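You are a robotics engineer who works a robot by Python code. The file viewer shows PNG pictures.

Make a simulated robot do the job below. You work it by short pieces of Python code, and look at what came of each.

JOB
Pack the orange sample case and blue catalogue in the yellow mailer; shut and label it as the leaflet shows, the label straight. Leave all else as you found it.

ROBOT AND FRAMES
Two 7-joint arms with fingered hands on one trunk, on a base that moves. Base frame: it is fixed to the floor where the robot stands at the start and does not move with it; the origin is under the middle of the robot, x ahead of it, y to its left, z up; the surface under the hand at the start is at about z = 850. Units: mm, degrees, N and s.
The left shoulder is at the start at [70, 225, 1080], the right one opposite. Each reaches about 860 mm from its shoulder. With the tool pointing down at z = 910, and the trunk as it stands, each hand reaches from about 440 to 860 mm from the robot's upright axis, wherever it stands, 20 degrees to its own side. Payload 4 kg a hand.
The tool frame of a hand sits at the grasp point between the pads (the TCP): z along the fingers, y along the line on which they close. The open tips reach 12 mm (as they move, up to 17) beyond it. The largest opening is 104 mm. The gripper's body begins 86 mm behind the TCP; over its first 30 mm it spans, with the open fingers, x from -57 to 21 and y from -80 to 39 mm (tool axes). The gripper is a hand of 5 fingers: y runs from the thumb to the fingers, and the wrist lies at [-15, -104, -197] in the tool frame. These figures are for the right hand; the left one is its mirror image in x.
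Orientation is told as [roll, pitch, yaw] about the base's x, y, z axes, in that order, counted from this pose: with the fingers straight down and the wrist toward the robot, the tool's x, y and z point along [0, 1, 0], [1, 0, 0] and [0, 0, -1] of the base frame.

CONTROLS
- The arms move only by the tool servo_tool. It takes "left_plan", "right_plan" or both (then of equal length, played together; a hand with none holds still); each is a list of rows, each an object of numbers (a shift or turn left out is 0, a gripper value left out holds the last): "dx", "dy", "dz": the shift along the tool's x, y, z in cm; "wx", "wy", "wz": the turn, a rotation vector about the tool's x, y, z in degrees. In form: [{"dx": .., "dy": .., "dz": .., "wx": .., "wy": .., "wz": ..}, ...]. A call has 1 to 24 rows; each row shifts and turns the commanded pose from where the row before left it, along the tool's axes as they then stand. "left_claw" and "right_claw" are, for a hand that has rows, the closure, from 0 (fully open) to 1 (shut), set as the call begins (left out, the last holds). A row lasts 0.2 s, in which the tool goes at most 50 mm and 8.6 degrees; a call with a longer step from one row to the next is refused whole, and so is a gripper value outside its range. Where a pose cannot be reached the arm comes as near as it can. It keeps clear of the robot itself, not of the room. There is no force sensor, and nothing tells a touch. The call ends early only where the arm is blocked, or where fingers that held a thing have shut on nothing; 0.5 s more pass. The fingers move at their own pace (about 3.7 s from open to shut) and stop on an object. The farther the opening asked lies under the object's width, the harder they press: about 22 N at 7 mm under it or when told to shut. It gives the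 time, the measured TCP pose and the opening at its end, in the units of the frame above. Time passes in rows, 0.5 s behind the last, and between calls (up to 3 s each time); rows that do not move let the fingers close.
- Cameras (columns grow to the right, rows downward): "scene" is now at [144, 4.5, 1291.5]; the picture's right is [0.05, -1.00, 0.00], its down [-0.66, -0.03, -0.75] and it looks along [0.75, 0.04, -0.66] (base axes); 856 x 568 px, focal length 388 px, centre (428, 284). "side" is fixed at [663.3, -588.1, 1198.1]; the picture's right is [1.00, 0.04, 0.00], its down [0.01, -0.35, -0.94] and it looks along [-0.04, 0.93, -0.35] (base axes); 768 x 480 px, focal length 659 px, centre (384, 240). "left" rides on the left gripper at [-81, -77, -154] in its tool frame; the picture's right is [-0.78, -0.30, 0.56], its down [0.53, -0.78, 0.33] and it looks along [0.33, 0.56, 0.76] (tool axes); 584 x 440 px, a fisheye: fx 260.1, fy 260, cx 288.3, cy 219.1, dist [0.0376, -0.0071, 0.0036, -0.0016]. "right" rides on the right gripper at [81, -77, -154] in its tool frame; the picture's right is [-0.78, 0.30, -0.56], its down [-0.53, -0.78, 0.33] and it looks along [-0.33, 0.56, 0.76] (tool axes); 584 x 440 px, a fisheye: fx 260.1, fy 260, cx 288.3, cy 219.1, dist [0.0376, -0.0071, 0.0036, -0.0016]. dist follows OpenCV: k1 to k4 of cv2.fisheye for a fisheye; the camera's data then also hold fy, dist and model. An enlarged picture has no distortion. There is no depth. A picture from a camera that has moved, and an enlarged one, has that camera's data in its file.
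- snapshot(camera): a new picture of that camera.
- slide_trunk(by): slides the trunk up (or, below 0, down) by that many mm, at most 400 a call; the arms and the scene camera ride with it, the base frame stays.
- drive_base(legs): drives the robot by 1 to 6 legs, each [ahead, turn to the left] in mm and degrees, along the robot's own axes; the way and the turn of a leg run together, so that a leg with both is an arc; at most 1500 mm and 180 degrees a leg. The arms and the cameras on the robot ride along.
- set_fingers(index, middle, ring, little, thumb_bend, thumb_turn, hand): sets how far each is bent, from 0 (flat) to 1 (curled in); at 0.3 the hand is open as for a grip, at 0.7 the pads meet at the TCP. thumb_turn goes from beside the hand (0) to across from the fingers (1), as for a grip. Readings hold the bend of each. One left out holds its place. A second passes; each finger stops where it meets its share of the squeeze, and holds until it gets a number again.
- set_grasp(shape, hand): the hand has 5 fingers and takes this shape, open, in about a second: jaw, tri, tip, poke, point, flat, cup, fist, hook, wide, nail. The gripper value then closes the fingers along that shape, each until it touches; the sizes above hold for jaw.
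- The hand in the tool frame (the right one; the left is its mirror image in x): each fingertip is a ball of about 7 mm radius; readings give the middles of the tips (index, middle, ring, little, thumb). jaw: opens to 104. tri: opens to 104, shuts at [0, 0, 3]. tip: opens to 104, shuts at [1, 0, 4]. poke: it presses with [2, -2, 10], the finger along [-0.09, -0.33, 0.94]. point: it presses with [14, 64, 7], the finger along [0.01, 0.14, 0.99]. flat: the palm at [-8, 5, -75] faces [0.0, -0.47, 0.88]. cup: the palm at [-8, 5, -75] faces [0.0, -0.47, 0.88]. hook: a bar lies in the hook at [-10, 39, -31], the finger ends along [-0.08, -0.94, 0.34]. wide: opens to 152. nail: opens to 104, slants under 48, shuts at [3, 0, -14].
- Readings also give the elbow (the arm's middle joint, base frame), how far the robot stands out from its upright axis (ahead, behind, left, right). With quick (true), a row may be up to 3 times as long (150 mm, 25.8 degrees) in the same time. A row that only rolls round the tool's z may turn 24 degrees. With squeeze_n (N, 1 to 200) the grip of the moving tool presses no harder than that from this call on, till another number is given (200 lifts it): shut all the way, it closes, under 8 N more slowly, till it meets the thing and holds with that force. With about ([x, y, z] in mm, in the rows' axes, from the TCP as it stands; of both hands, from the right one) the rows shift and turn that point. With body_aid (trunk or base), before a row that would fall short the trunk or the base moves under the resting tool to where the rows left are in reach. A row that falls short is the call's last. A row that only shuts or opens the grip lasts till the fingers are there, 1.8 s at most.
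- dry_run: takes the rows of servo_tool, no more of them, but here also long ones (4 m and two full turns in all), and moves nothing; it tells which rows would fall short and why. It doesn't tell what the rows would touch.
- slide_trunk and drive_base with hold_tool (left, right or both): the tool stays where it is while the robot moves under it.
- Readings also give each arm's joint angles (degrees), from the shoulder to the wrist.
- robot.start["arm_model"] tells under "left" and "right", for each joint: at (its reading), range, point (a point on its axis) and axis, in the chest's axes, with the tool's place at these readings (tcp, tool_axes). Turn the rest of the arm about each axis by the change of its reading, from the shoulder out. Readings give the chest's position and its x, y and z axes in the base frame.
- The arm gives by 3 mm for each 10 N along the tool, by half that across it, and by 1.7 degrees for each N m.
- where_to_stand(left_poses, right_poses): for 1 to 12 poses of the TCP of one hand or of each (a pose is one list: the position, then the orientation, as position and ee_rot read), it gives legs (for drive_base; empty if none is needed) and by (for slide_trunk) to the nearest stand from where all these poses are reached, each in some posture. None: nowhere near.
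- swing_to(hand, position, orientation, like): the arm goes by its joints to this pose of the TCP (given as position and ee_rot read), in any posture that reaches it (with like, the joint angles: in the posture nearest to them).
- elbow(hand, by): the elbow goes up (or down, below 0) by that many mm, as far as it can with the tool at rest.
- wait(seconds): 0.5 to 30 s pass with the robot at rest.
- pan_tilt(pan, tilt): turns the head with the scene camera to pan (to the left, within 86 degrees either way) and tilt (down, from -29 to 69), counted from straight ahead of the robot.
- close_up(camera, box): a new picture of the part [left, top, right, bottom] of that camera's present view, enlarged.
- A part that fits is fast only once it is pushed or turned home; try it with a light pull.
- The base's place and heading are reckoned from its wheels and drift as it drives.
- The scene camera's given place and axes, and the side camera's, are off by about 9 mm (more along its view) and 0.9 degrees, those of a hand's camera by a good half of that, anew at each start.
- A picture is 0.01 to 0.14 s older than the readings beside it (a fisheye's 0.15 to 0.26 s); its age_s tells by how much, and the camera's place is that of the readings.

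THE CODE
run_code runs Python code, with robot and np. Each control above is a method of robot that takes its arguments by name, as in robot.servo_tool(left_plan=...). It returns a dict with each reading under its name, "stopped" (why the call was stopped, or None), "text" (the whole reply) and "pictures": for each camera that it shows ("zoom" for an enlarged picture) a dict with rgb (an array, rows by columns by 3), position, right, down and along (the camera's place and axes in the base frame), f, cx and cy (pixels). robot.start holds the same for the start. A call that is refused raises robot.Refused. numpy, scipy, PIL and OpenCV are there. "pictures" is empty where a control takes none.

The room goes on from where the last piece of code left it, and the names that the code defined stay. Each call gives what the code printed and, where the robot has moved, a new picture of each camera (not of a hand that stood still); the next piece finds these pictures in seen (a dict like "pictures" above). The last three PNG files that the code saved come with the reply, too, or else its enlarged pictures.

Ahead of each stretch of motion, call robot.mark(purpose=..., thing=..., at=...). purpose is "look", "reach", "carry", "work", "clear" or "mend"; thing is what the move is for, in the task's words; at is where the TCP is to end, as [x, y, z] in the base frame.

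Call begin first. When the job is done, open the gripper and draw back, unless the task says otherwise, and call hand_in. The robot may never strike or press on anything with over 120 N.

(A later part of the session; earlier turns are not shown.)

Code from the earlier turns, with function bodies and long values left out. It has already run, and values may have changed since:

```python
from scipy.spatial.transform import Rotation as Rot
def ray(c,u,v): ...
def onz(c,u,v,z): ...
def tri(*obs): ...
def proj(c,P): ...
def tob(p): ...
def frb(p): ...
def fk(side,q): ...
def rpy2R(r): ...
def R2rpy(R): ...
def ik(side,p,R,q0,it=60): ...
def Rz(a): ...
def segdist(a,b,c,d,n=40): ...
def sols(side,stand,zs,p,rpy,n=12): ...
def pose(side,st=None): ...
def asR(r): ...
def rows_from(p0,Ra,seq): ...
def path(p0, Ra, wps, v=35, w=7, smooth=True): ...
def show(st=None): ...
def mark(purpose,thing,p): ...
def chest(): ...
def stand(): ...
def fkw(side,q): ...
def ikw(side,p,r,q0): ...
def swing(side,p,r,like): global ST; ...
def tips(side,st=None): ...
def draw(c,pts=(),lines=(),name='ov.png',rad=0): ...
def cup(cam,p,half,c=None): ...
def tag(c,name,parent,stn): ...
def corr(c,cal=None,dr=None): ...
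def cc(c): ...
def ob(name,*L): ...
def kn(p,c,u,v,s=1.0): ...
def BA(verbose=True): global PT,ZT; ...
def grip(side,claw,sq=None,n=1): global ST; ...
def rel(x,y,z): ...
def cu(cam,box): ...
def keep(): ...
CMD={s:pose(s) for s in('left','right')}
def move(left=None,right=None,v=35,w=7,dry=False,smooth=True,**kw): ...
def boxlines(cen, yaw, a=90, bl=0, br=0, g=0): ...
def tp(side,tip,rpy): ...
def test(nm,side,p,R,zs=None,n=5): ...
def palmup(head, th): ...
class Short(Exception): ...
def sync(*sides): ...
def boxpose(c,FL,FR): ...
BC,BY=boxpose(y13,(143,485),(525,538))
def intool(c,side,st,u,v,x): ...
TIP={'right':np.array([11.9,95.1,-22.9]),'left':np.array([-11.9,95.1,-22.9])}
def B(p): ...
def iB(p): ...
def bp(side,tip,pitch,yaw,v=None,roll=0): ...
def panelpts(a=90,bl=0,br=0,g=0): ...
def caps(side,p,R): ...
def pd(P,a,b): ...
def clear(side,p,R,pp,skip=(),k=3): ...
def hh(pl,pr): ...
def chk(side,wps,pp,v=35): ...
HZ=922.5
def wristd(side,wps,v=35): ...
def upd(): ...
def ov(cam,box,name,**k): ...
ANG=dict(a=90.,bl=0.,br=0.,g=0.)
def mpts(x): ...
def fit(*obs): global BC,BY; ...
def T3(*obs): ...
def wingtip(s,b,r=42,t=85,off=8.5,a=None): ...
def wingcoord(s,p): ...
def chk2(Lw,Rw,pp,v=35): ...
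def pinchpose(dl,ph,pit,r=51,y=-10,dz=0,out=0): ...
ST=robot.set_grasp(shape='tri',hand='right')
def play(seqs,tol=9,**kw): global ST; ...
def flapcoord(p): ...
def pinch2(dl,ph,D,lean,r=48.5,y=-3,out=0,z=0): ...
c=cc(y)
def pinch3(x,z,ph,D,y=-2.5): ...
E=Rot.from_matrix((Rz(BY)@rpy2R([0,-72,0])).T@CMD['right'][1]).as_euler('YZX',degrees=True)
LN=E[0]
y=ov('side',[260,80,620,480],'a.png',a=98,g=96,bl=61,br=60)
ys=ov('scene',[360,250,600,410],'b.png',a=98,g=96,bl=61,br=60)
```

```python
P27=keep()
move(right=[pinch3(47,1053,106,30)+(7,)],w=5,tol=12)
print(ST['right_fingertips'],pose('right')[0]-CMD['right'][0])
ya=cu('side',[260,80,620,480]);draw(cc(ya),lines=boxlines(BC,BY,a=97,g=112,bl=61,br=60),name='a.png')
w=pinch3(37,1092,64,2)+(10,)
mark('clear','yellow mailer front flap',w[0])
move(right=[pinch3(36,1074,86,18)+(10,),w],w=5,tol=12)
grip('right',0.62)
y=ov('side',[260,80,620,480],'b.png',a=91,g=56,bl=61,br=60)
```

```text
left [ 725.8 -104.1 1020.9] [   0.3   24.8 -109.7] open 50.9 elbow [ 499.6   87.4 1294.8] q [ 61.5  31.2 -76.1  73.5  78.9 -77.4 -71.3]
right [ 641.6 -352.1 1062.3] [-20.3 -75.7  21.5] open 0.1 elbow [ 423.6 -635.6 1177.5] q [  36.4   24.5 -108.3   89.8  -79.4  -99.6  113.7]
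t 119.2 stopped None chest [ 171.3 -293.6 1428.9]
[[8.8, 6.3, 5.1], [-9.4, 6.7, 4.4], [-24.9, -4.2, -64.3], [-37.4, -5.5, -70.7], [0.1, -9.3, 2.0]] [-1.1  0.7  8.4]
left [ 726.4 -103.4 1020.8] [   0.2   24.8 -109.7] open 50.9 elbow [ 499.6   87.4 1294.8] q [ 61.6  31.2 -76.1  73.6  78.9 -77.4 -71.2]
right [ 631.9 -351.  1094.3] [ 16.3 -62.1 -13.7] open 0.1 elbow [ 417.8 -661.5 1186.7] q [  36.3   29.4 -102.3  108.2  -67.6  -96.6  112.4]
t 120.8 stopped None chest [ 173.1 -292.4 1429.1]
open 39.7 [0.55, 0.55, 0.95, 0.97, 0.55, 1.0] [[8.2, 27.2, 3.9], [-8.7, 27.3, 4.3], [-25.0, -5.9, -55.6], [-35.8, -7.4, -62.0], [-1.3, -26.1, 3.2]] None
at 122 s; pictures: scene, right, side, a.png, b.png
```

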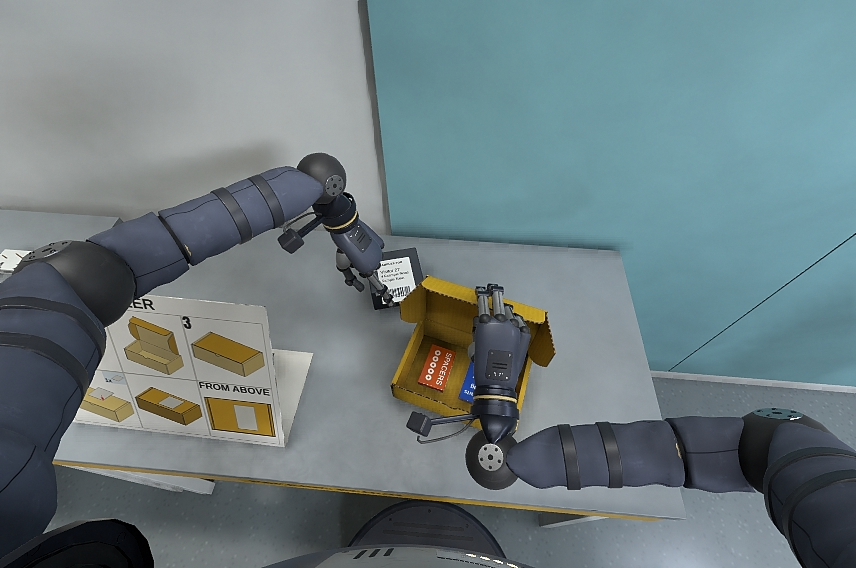

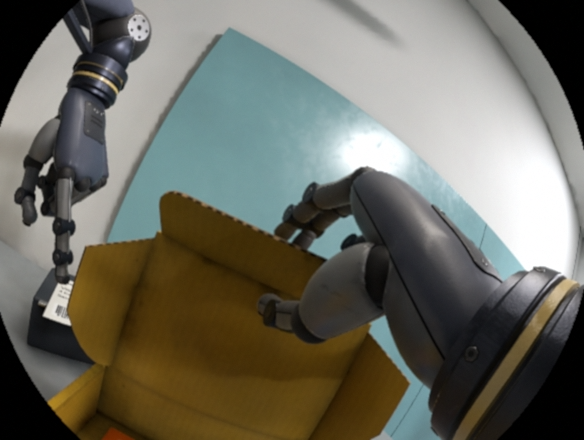

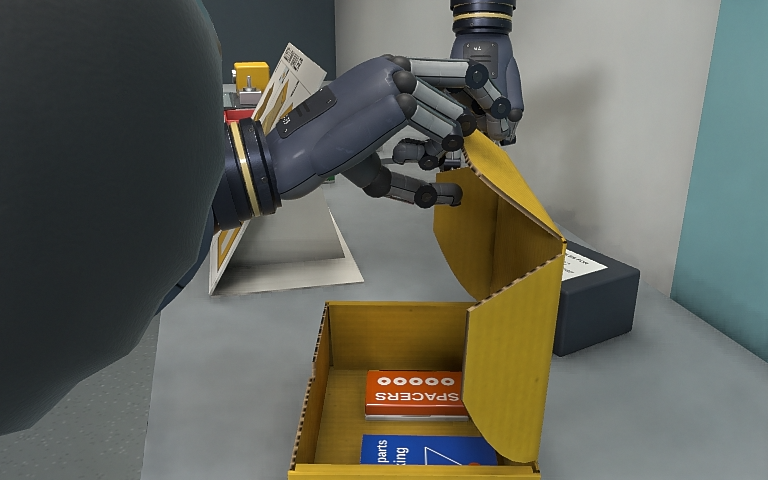

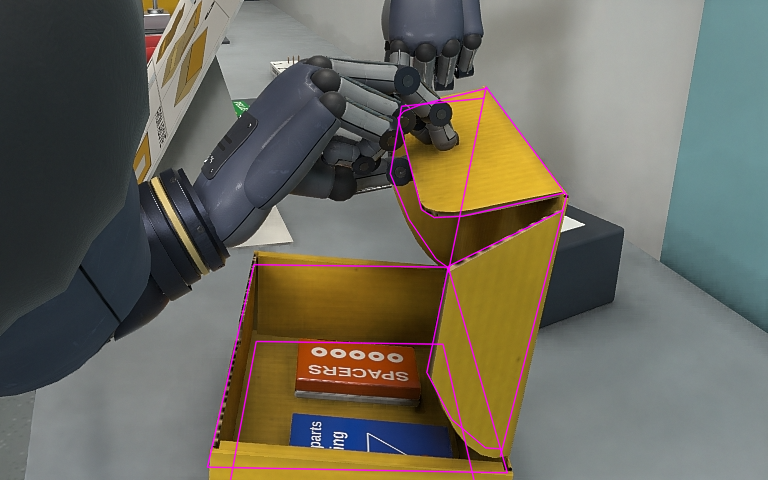

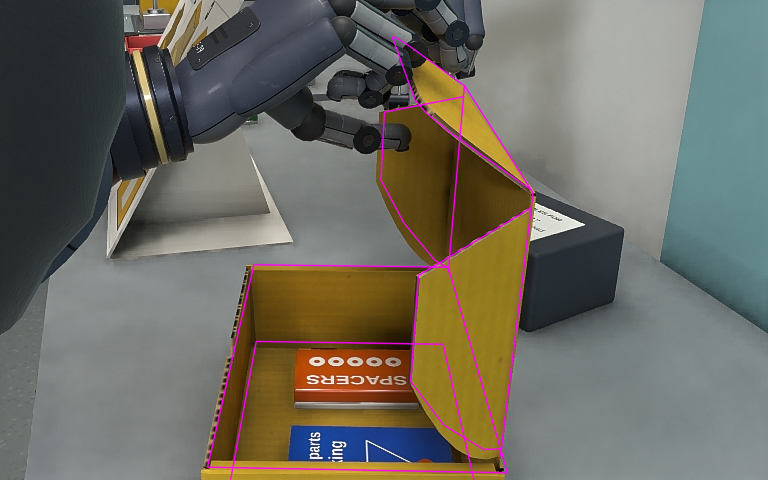

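```python
P28=keep();sync('right')
ys=cu('scene',[360,250,600,410])
w=(CMD['right'][0]+Rz(BY)@[-55,-45,12],Rz(BY)@rpy2R([10,-42,25]))
mark('clear','yellow mailer front flap',w[0])
move(right=[(CMD['right'][0]+Rz(BY)@[-30,-8,14],None,20),w],squeeze_n=200)
mark('reach','yellow mailer right wing',B([40,-220,1030]))
ST=robot.set_fingers(hand='right',index=0,middle=1,ring=1,little=1,thumb_bend=1,thumb_turn=0.8)
print(iB(tips('right')),iB(CMD['right'][0]+CMD['right'][1]@TIP['right']))
ys=cu('scene',[360,270,620,445]);yl=cu('left',[90,0,350,200])
```

```text
right cmd [ 633.1 -350.4 1093. ] was [ 633.3 -350.2 1093.6] meas [ 633.1 -350.4 1093.7]
left [ 726.6 -103.2 1020.4] [   0.2   24.8 -109.7] open 50.9 elbow [ 501.    87.6 1296.6] q [ 61.5  31.2 -76.1  73.4  78.9 -77.4 -71.4]
right [ 567.4 -378.5 1103.9] [  9.2 -41.6   9.4] open 39.7 elbow [ 387.4 -757.6 1258.2] q [  39.7   50.4 -103.9  133.7  -52.3  -75.7  105.7]
t 124.3 stopped None chest [ 174.5 -293.3 1430.1]
[[  19.8  -20.2 1155.1]
 [ -29.6  -67.3 1108. ]
 [ -47.9 -100.1 1140.9]
 [ -44.2 -111.9 1143.3]
 [ -25.   -36.4 1153. ]] [  23.5  -18.8 1188.4]
at 126 s; pictures: scene, right, side, 204_zoom.png, 208_zoom.png, 209_zoom.png
```

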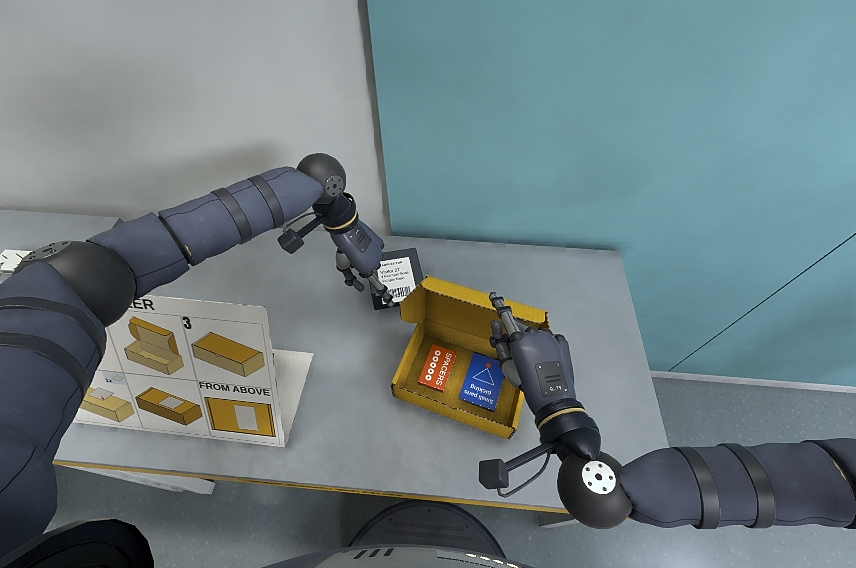

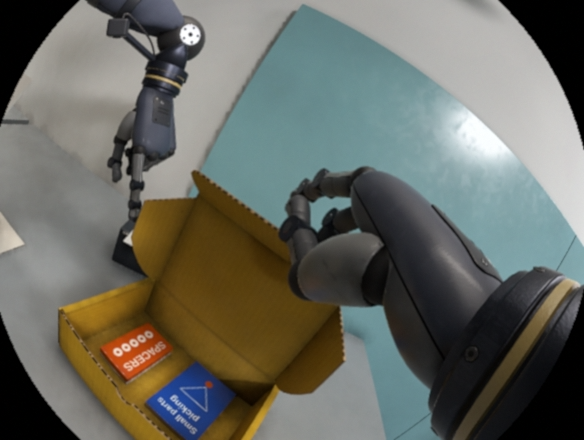

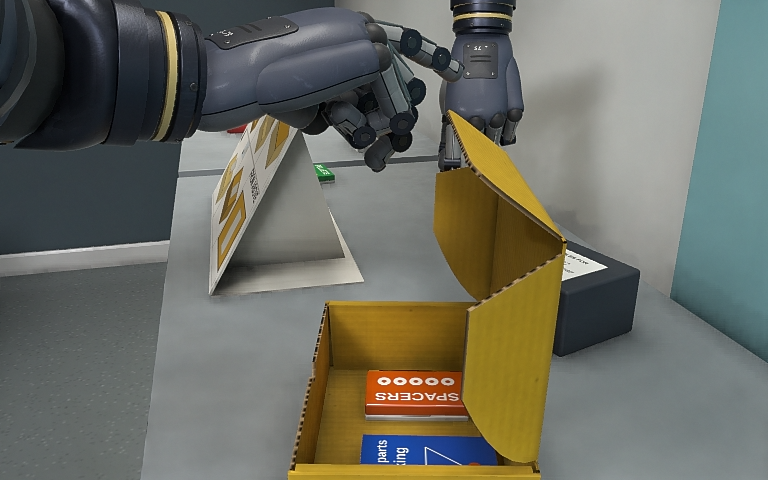

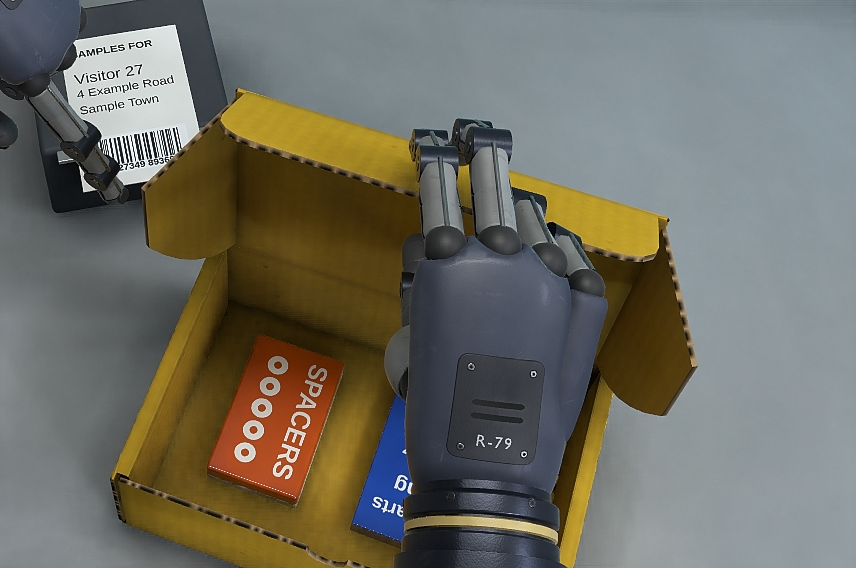

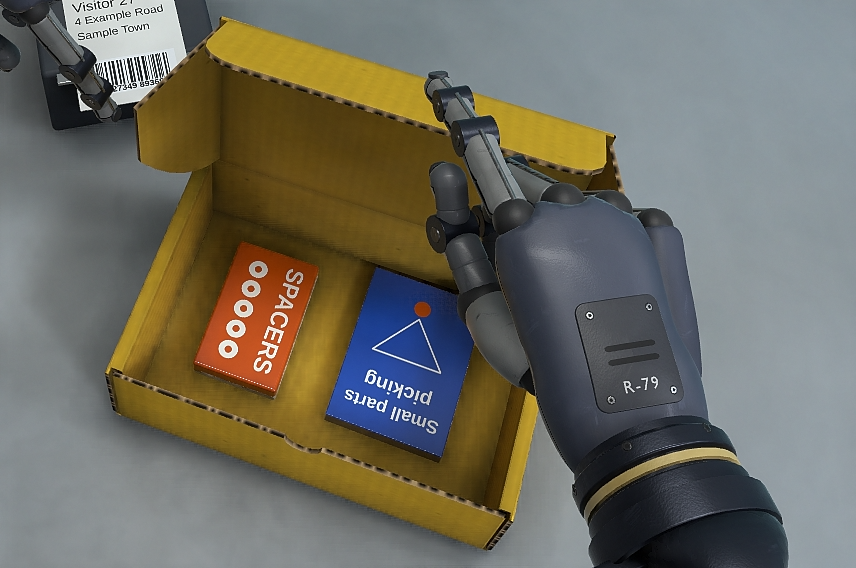

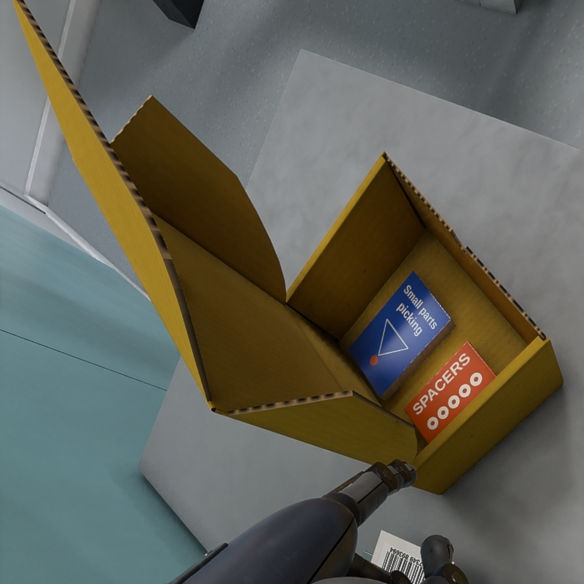

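```python
P29=keep()
ANG.update(g=55,a=91)
fit((ys,dict(FL=(106,371),FR=(514,519),lidL=(220,16),lidR=(615,135),wLt=(136,105))),(yl,dict(FL=(549,339),FR=(384,152),lidL=(212,410),wLt=(353,394),wRt=(152,95))),(P29['side'],dict(FL=(325,302),FR=(289,471),BR=(541,469),lidR=(566,241),wRt=(467,309))))
s1=cu('side',[430,100,600,320]);s2=cu('side',[430,290,600,480]);s3=cu('side',[270,390,400,480])
```

```text
box [ 598.5 -337.8] -15.61 {'a': 91.8, 'bl': 59.6, 'br': 61.9, 'g': 55.0}
[('FL', 0.2), ('FR', 1.7), ('lidL', 0.3), ('lidR', 1.0), ('wLt', 1.9), ('FL', 1.0), ('FR', 3.1), ('lidL', 2.3), ('wLt', 1.8), ('wRt', 4.6), ('FL', 1.5), ('FR', 0.5), ('BR', 3.1), ('lidR', 0.5), ('wRt', 0.9)]
at 126 s; pictures: 211_zoom.png, 212_zoom.png, 213_zoom.png
```

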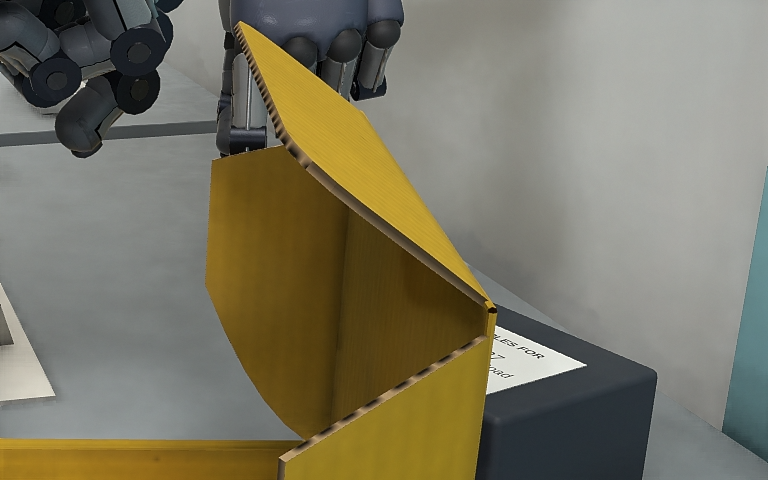

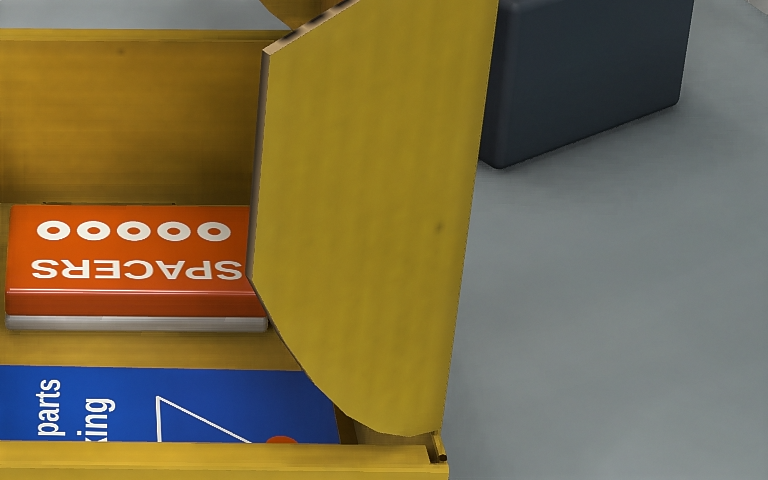

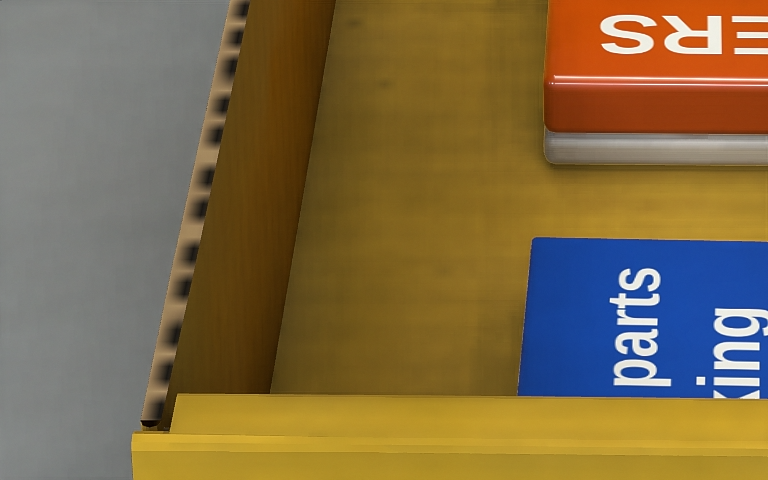

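```python
def onplane(c,u,v,p0,n):
    o,d=ray(cc(c),u,v);o=iB(tob(o));d=tob(d)@Rz(BY);n=np.array(n,float);return o+d*((np.array(p0)-o)@n)/(d@n)
def ony(c,u,v,y): return onplane(c,u,v,[0,y,0],[0,1,0])
print('crease',ony(s1,492,311,-109),'flap side end',ony(s1,308,165,-104),'flap tip',ony(s1,277,125,-85),'tipL',ony(s1,240,30,85))
print('back wall top end',ony(s2,443,458,-116),'wall back corner',ony(s2,449,466,-119),'inner top edge',onplane(s2,426,446,[0,0,922],[0,0,1]))
print('front wall top',ony(s3,141,421,-116),ony(s3,160,421,-116),'side wall front',ony(s3,132,440,-119),onplane(s3,177,394,[0,0,922],[0,0,1]))
a=np.radians(ANG['a']);b=np.radians(ANG['br']);n_=np.array([-np.sin(a),0,-np.cos(a)]);o_=-n_*np.cos(b)+[0,-np.sin(b),0]
for px in[(270,55),(253,280),(281,338),(316,385),(356,420),(398,436),(441,431)]:
    print(wingcoord(-1,B(onplane(s2,*px,np.array([76,-106.5,HZ])+1.5*o_,o_))))
print('notch',[onplane(ys,*p,[-76,0,0],[1,0,0]) for p in[(284,436),(303,451),(323,449)]])
```

```text
crease [  80.1 -109.  1070.9] flap side end [  32.4 -104.  1107.3] flap tip [  26.5  -85.  1112.7] tipL [  30.4   85.  1107. ]
back wall top end [  76.9 -116.   921.1] wall back corner [  77.8 -119.   921.3] inner top edge [  73.3 -112.8  922. ]
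front wall top [ -78.1 -116.   920.9] [ -75.9 -116.   921. ] side wall front [ -78.7 -119.   920.7] [ -74.3 -112.5  922. ]
[ 61.2 117.9   1.5]
[60.4 62.1  1.5]
[51.1 43.9  1.5]
[39.6 27.1  1.5]
[26.2 12.5  1.5]
[12.3  2.8  1.5]
[-1.7 -0.5  1.5]
notch [array([-76. ,  11. , 915.4]), array([-76. ,  -1.2, 901.1]), array([-76. , -12. , 917.4])]
at 126 s; pictures: none, as the robot has not moved
```

```python
ANG.update(g=54);TIP['right']=np.array([12,96,-25.]);TIP['left']=np.array(ST['left_fingertips'][0]);sync()
pp=panelpts(**ANG)
def wp(s,b,a,r=39,t=102,off=9,v=None): return bp('left' if s>0 else 'right',wingtip(s,b,r=r,t=t,off=off,a=a),27,-s*84,v)
Lw=[wp(1,ANG['bl'],ANG['a'],off=15)]
Rw=[bp('right',[15,-110,1135],-15,50),bp('right',[40,-160,1050],18,78),wp(-1,ANG['br'],ANG['a'],off=15,v=15)]
chk2(Lw,Rw,pp)
A1=[(70,90),(82,86),(93,80),(97,72)];A2=[(98,62),(98,52),(97,43),(96,35)]
move(left=Lw+[wp(1,*x) for x in A1+A2],right=Rw+[wp(-1,*x) for x in A1+A2],dry=True)
mark('reach','yellow mailer wings',Rw[-1][0])
move(left=Lw,right=Rw)
print(ST['right_bend'],ST['right_fingertips'][0],wingcoord(1,tips('left')[0]),wingcoord(-1,tips('right')[0]))
```

```text
left cmd [ 726.3 -103.8 1020.3] was [ 726.2 -103.7 1020.2] meas [ 726.6 -103.3 1020.5]
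right cmd [ 569.2 -378.1 1106.2] was [ 567.6 -378.1 1105. ] meas [ 567.4 -378.4 1103.8]
(23.5, 'tip', 'wl') (45.9, 'ring', 'flap') (236, 'palm1', 'tip')
(22.4, 'tip', 'wl') (51.5, 'tip', 'flap') (251, 'palm1', 'tip')
(21.2, 'tip', 'wl') (41.9, 'tip', 'flap') (264, 'palm1', 'tip')
(20.0, 'tip', 'wl') (32.9, 'tip', 'flap') (273, 'idx', 'tip')
(18.9, 'tip', 'wl') (26.7, 'tip', 'flap') (278, 'idx', 'tip')
(17.8, 'tip', 'wl') (22.7, 'tip', 'flap') (282, 'idx', 'tip')
(16.7, 'tip', 'wl') (27.0, 'tip', 'flap') (286, 'tip', 'tip')
(15.6, 'tip', 'wl') (34.3, 'tip', 'flap') (290, 'tip', 'tip')
(14.5, 'tip', 'wl') (34.3, 'tip', 'wr') (294, 'tip', 'tip')
(13.5, 'tip', 'wl') (28.1, 'tip', 'wr') (296, 'tip', 'tip')
(12.4, 'tip', 'wl') (24.7, 'tip', 'wr') (296, 'tip', 'tip')
(11.4, 'tip', 'wl') (22.3, 'tip', 'wr') (291, 'tip', 'tip')
(10.5, 'tip', 'wl') (18.0, 'tip', 'wr') (281, 'tip', 'tip')
(9.3, 'tip', 'wl') (9.6, 'tip', 'wr') (266, 'tip', 'tip')
18 rows every row is in reach
left fingertips at the last pose, as now bent (base frame): [[638.0, -45.0, 949.0], [650.0, 34.0, 1024.0], [665.0, 36.0, 1031.0], [678.0, 35.0, 1034.0], [625.0, 11.0, 980.0]]
right fingertips at the last pose, as now bent (base frame): [[639.0, -302.0, 942.0], [653.0, -368.0, 988.0], [670.0, -348.0, 1031.0], [681.0, -347.0, 1035.0], [628.0, -319.0, 984.0]]
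left [ 716.2 -125.3 1047.5] [  0.1  26.5 -99.9] open 50.9 elbow [ 502.    88.  1302.1] q [ 62.8  31.  -75.6  79.4  75.9 -79.3 -55.2]
right [ 586.2 -580.9 1048.1] [ 0.  27.6 68.5] open 46.6 elbow [ 411.4 -798.6 1399.1] q [  81.4   62.1 -109.7  110.7   78.8  -57.2  -17.3]
t 129.6 stopped None chest [ 173.9 -294.1 1432.7]
[0.0, 1.0, 1.0, 1.0, 1.0, 0.86] [11.0, 96.1, -24.6] [ 38.5 104.   15. ] [ 39.5 102.1  17.2]
at 130 s; pictures: scene, right, left, side
```

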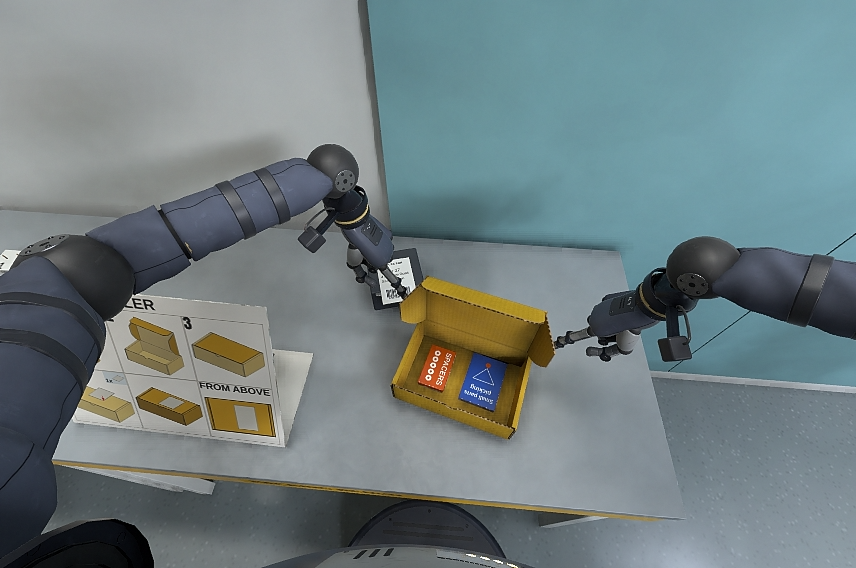

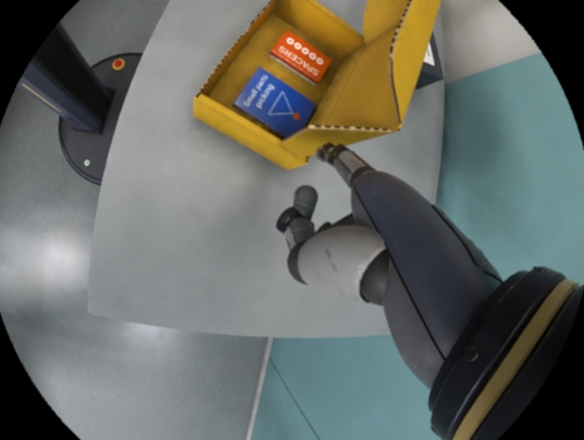

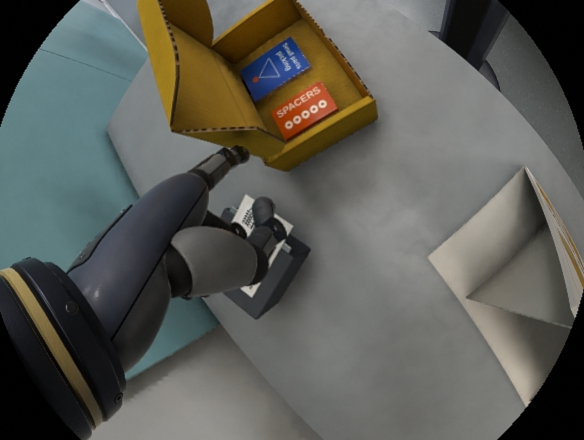

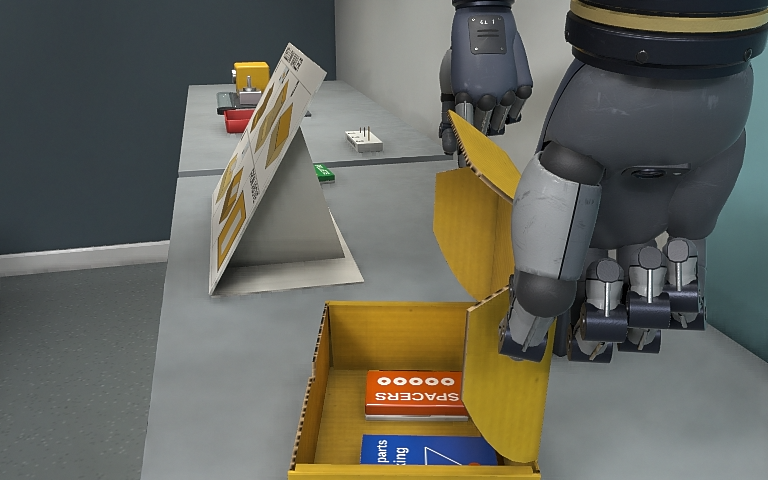

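```python
P30=keep();upd()
A1=[(61,91.8),(72,90),(85,86),(96,80),(101,70)]
Lw=[wp(1,*x,v=9) for x in A1];Rw=[wp(-1,*x,v=9) for x in A1]
mark('work','yellow mailer lid',Rw[-1][0])
move(left=Lw,right=Rw)
print(iB(tips('left')[0]),iB(tips('right')[0]))
ys=ov('scene',[350,270,610,445],'a.png',a=70,g=54,bl=101,br=101)
```

```text
left [ 657.7 -141.3 1026.2] [   0.1   26.5 -100. ] open 48.9 elbow [ 482.8  106.6 1284.2] q [ 58.2  34.6 -77.2  92.1  71.4 -77.6 -45.9]
right [ 546.8 -538.7 1027.3] [ 0.2 27.5 68.5] open 46.0 elbow [ 428.3 -791.8 1386.1] q [  78.9   59.  -112.5  118.    69.1  -55.8   -3.5]
t 132.4 stopped None chest [ 173.2 -293.1 1429.9]
[   3.3  111.2 1002.7] [   4.  -111.7 1004.1]
at 133 s; pictures: scene, right, left, side, a.png
```

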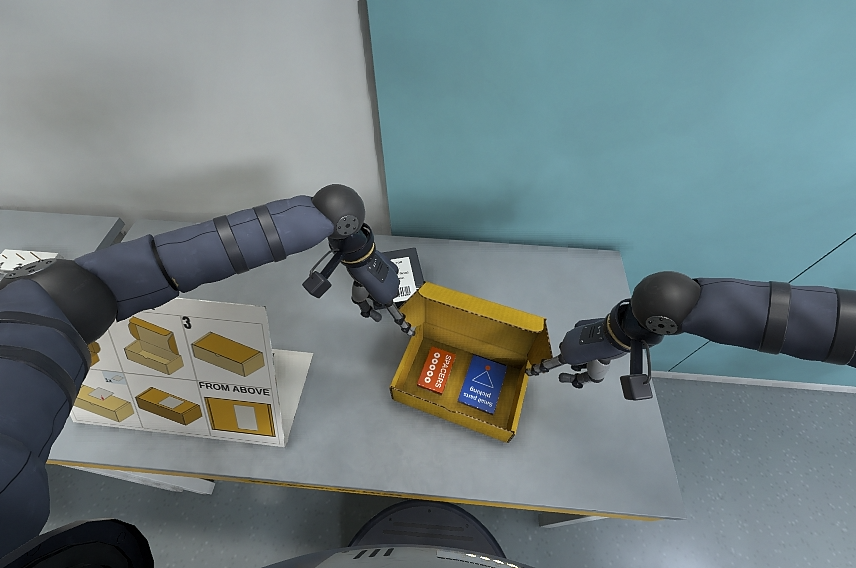

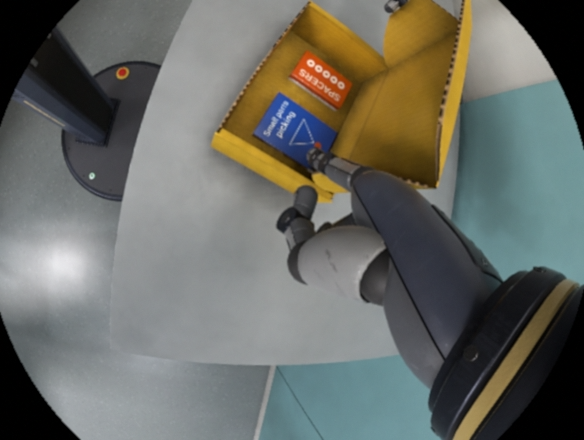

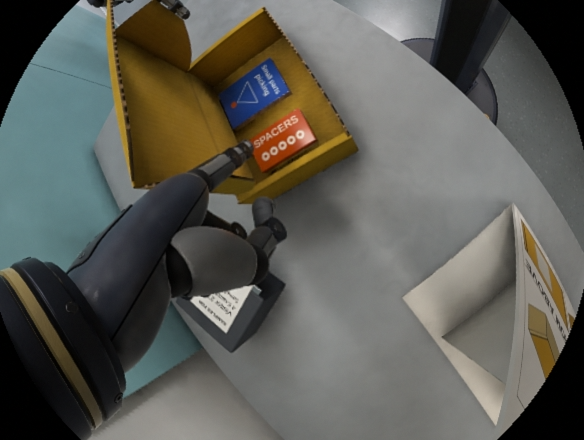

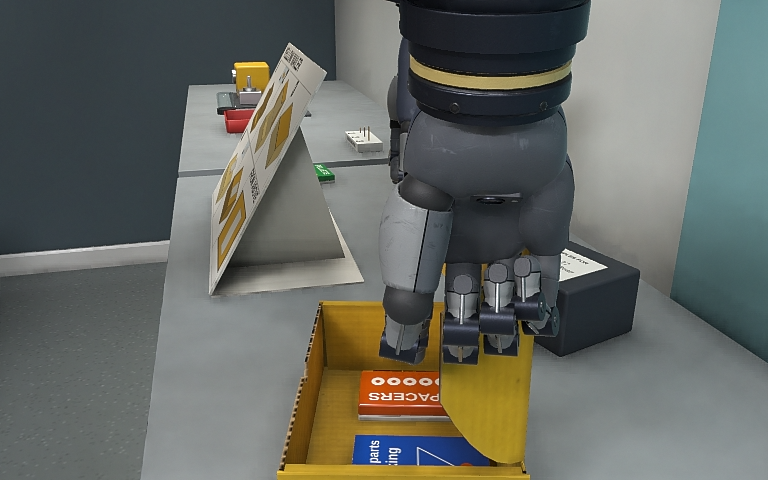

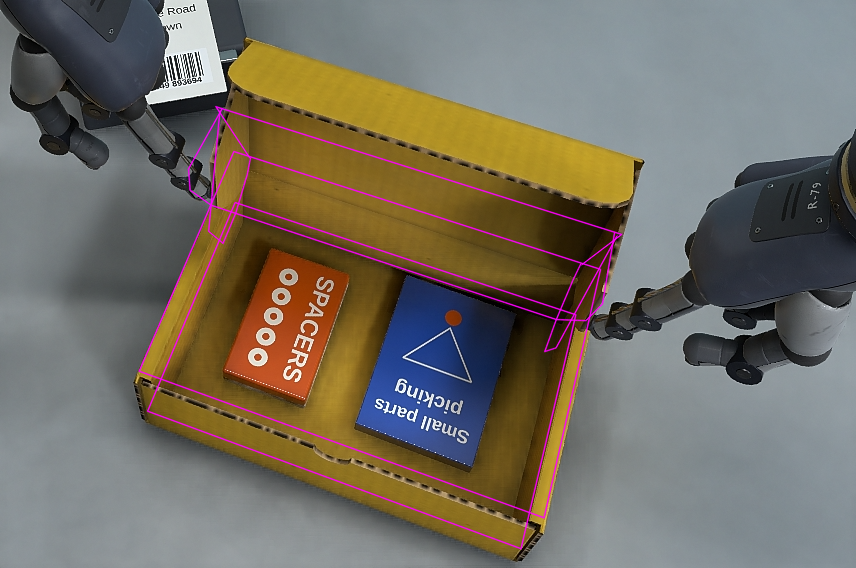

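```python
P31=keep()
ANG.update(bl=90,br=90,a=88)
fit((ys,dict(FL=(135,378),FR=(544,530),lidL=(247,39),lidR=(644,160),wLt=(213,165),wRt=(604,291))),(P31['side'],dict(FL=(320,301),FR=(279,471),BR=(529,469))))
print(wingcoord(1,tips('left')[0]),wingcoord(-1,tips('right')[0]),ST['left_fingertips'][0],ST['right_fingertips'][0])
yl=cu('left',[170,100,290,220]);yr=cu('right',[280,100,400,220]);y=cu('scene',[505,335,585,390])
```

```text
box [ 592.4 -337.2] -15.84 {'a': 88.0, 'bl': 93.8, 'br': 89.3, 'g': 54.0}
[('FL', 1.3), ('FR', 1.0), ('lidL', 1.4), ('lidR', 0.7), ('wLt', 1.2), ('wRt', 0.1), ('FL', 0.7), ('FR', 0.7), ('BR', 3.8)]
[63.6 82.5 10.1] [62.6 83.9  3.3] [-9.9, 94.1, -20.7] [10.1, 95.2, -23.4]
at 133 s; pictures: 224_zoom.png, 225_zoom.png, 226_zoom.png
```

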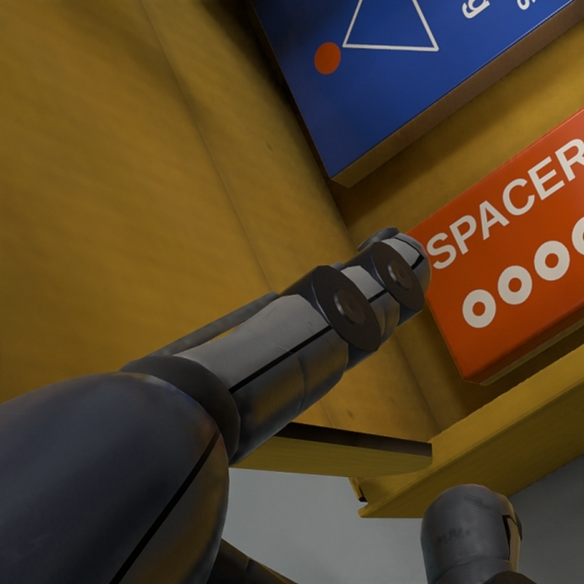

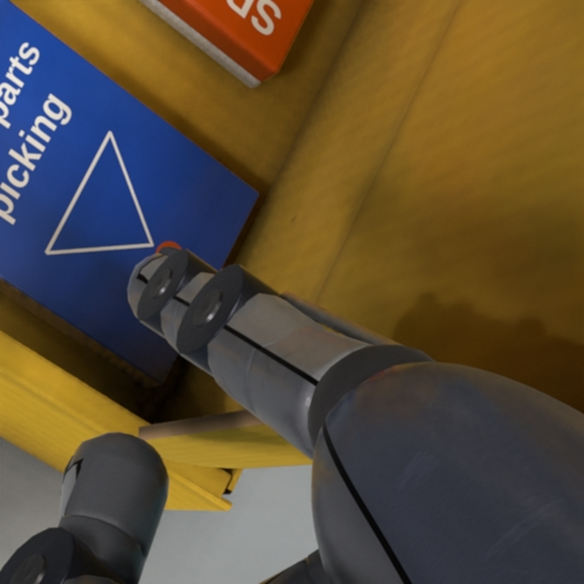

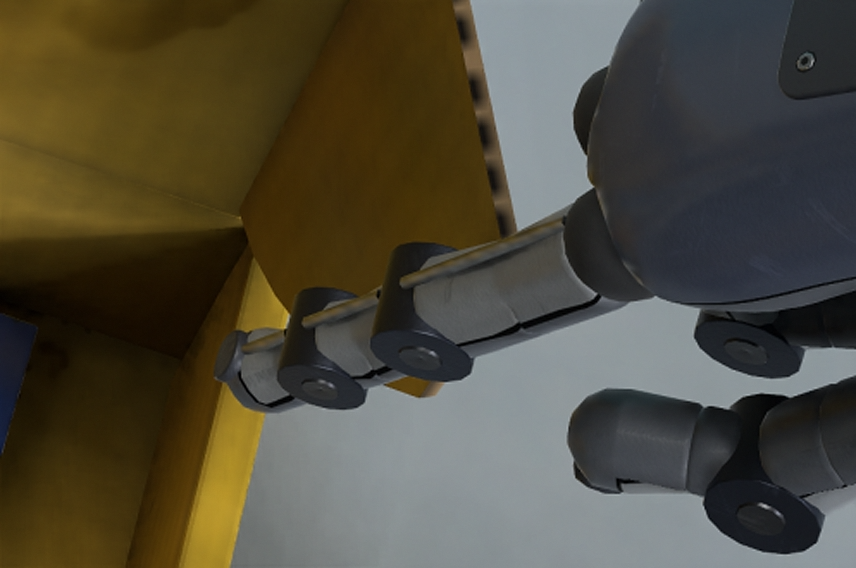

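```python
ys=cu('scene',[350,270,610,445]);yd=cu('side',[250,80,630,480])
```

```text
at 133 s; pictures: 227_zoom.png, 228_zoom.png
```

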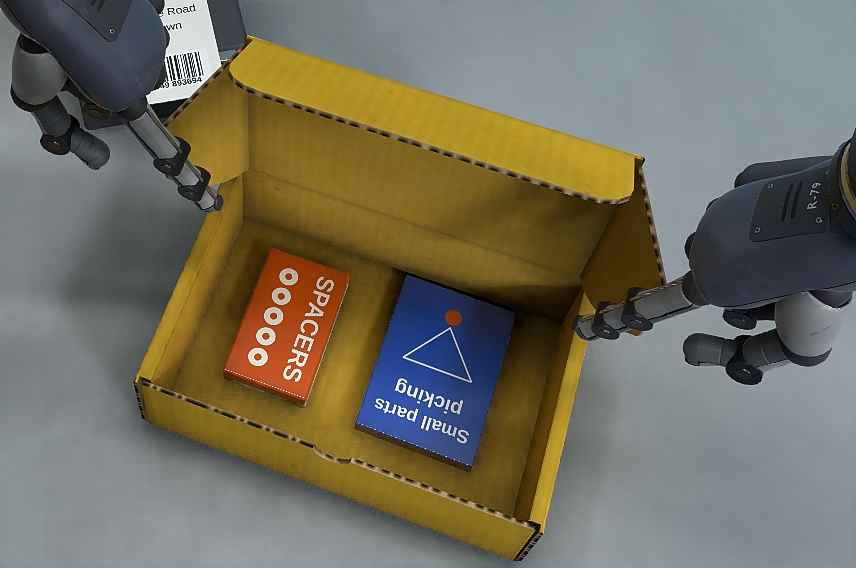

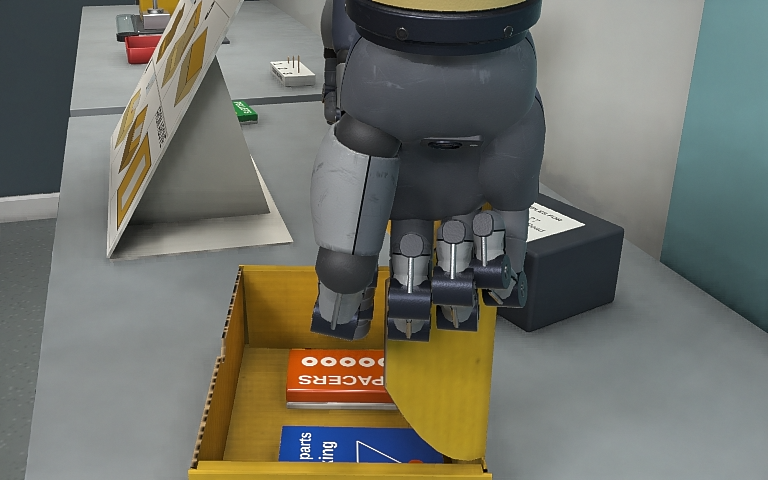

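```python
ANG.update(bl=60,br=62)
fit((ys,dict(FL=(135,378),FR=(544,530),lidL=(247,36),lidR=(645,157),wRt=(666,286))),(yd,dict(FL=(238,266),FR=(189,470),BR=(491,474))))
sync();pp=panelpts(**ANG)
def RC(rho,pitch,yaw=86): return Rz(BY)@Rot.from_euler('y',-rho,degrees=True).as_matrix()@rpy2R([0,pitch,yaw])
Lw=[bp('left',[-3,128,1008],27,-84,16),bp('left',[12,162,1016],27,-84),wp(1,ANG['bl'],ANG['a'],r=35,t=102,off=15)]
R_=RC(-8,-35)
Rw=[bp('right',[-3,-128,1008],25,84,16),bp('right',[5,-168,1030],10,84),(B([40,-195,1020]),R_)]
chk2(Lw,Rw,pp)
R2=RC(-12,-58);R3=RC(43,-58)
move(left=Lw,right=Rw+[(B([50,-140,1022]),R2),(B([-27,-110,948]),R3)],dry=True)
```

```text
box [ 591.6 -337.3] -15.7 {'a': 89.5, 'bl': 60.0, 'br': 61.3, 'g': 54.0}
[('FL', 2.2), ('FR', 0.8), ('lidL', 0.9), ('lidR', 1.1), ('wRt', 2.4), ('FL', 0.9), ('FR', 0.7), ('BR', 0.4)]
left cmd [ 657.7 -142.6 1026.5] was [ 659.  -141.6 1025.7] meas [ 657.7 -141.3 1026.2]
right cmd [ 546.3 -537.3 1026.7] was [ 547.5 -536.7 1026.4] meas [ 546.8 -538.7 1027.3]
(10.2, 'idx', 'wl') (14.2, 'idx', 'wr') (219, 'tip', 'tip')
(12.1, 'idx', 'wl') (16.9, 'idx', 'wr') (237, 'tip', 'tip')
(13.9, 'idx', 'wl') (20.7, 'tip', 'wr') (264, 'tip', 'tip')
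(15.6, 'idx', 'wl') (29.9, 'tip', 'wr') (285, 'tip', 'tip')
(16.7, 'tip', 'wl') (30.0, 'tip', 'wr') (297, 'tip', 'tip')
(17.2, 'tip', 'wl') (29.7, 'tip', 'wr') (312, 'tip', 'tip')
(20.6, 'tip', 'wl') (30.7, 'tip', 'wr') (321, 'tip', 'tip')
(19.5, 'tip', 'wl') (32.7, 'tip', 'wr') (320, 'tip', 'tip')
(16.9, 'tip', 'wl') (35.0, 'tip', 'wr') (310, 'tip', 'tip')
(14.7, 'tip', 'wl') (35.3, 'tip', 'wr') (292, 'tip', 'tip')
(9.4, 'tip', 'wl') (18.6, 'tip', 'flap') (263, 'tip', 'tip')
22 rows every row is in reach
left fingertips at the last pose, as now bent (base frame): [[711.0, -23.0, 1025.0], [726.0, 60.0, 1099.0], [742.0, 62.0, 1106.0], [754.0, 62.0, 1109.0], [702.0, 37.0, 1055.0]]
right fingertips at the last pose, as now bent (base frame): [[563.0, -238.0, 1009.0], [625.0, -322.0, 971.0], [635.0, -329.0, 982.0], [642.0, -333.0, 991.0], [589.0, -278.0, 971.0]]
at 133 s; pictures: scene, side
```

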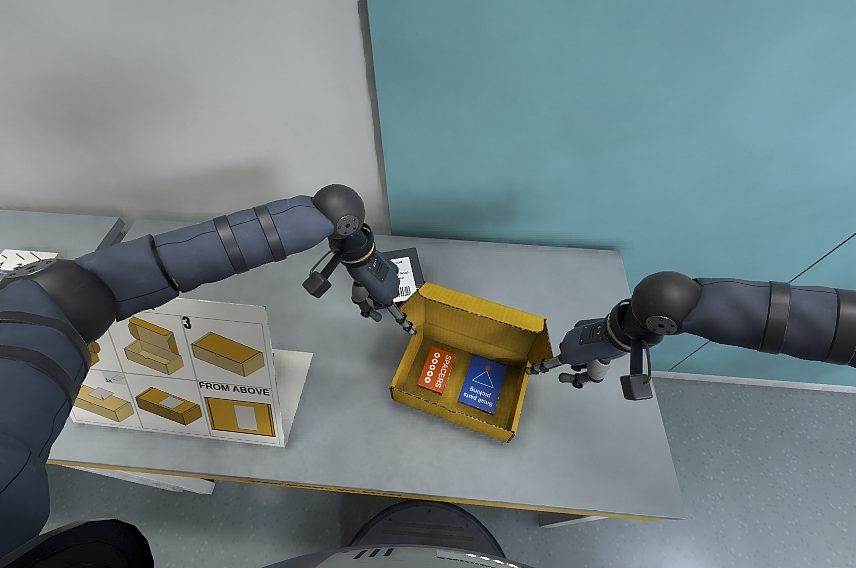

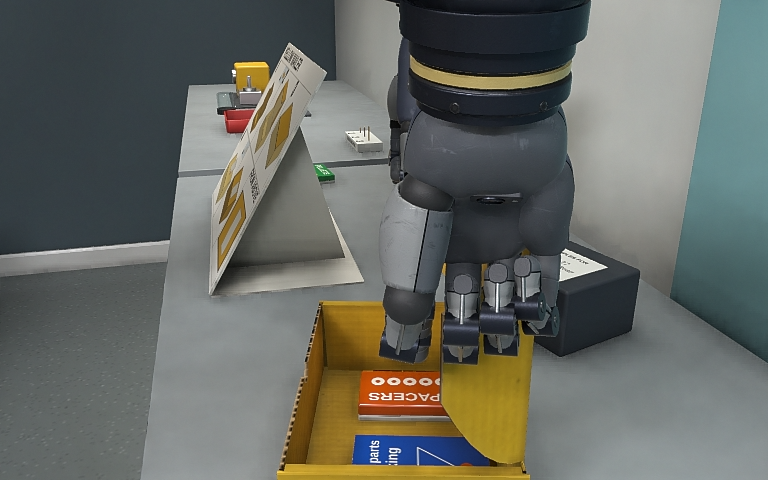

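```python
Rw[-1]=(B([42,-185,1024]),RC(-12,-52))
mark('mend','yellow mailer wings',Rw[-1][0])
ST=robot.set_fingers(hand='right',index=0.15,thumb_bend=0.68,thumb_turn=1.0)
move(left=Lw,right=Rw)
print(ST['right_bend'],ST['right_fingertips'],wingcoord(1,tips('left')[0]))
ys=ov('scene',[350,270,610,445],'a.png',**ANG)
```

```text
left [ 707.6 -126.6 1044.2] [   0.    26.6 -100.1] open 51.0 elbow [ 501.8   92.1 1300.7] q [ 62.6  31.9 -76.3  81.6  75.8 -78.9 -53.7]
right [ 583.5 -528.  1024.5] [ 19.1 -49.1  55.5] open 70.0 elbow [ 282.3 -784.8 1238.5] q [   4.7   56.   -37.6   80.1  162.8  -61.4 -113.3]
t 137.8 stopped None chest [ 174.2 -293.2 1430.5]
[0.15, 1.0, 1.0, 1.0, 0.72, 0.98] [[9.3, 79.7, -7.0], [-10.3, -7.2, -57.2], [-24.6, -9.8, -63.1], [-36.2, -9.5, -68.0], [1.1, -4.5, -1.2]] [ 33.6 100.6  14.5]
at 138 s; pictures: scene, right, left, side, a.png
```

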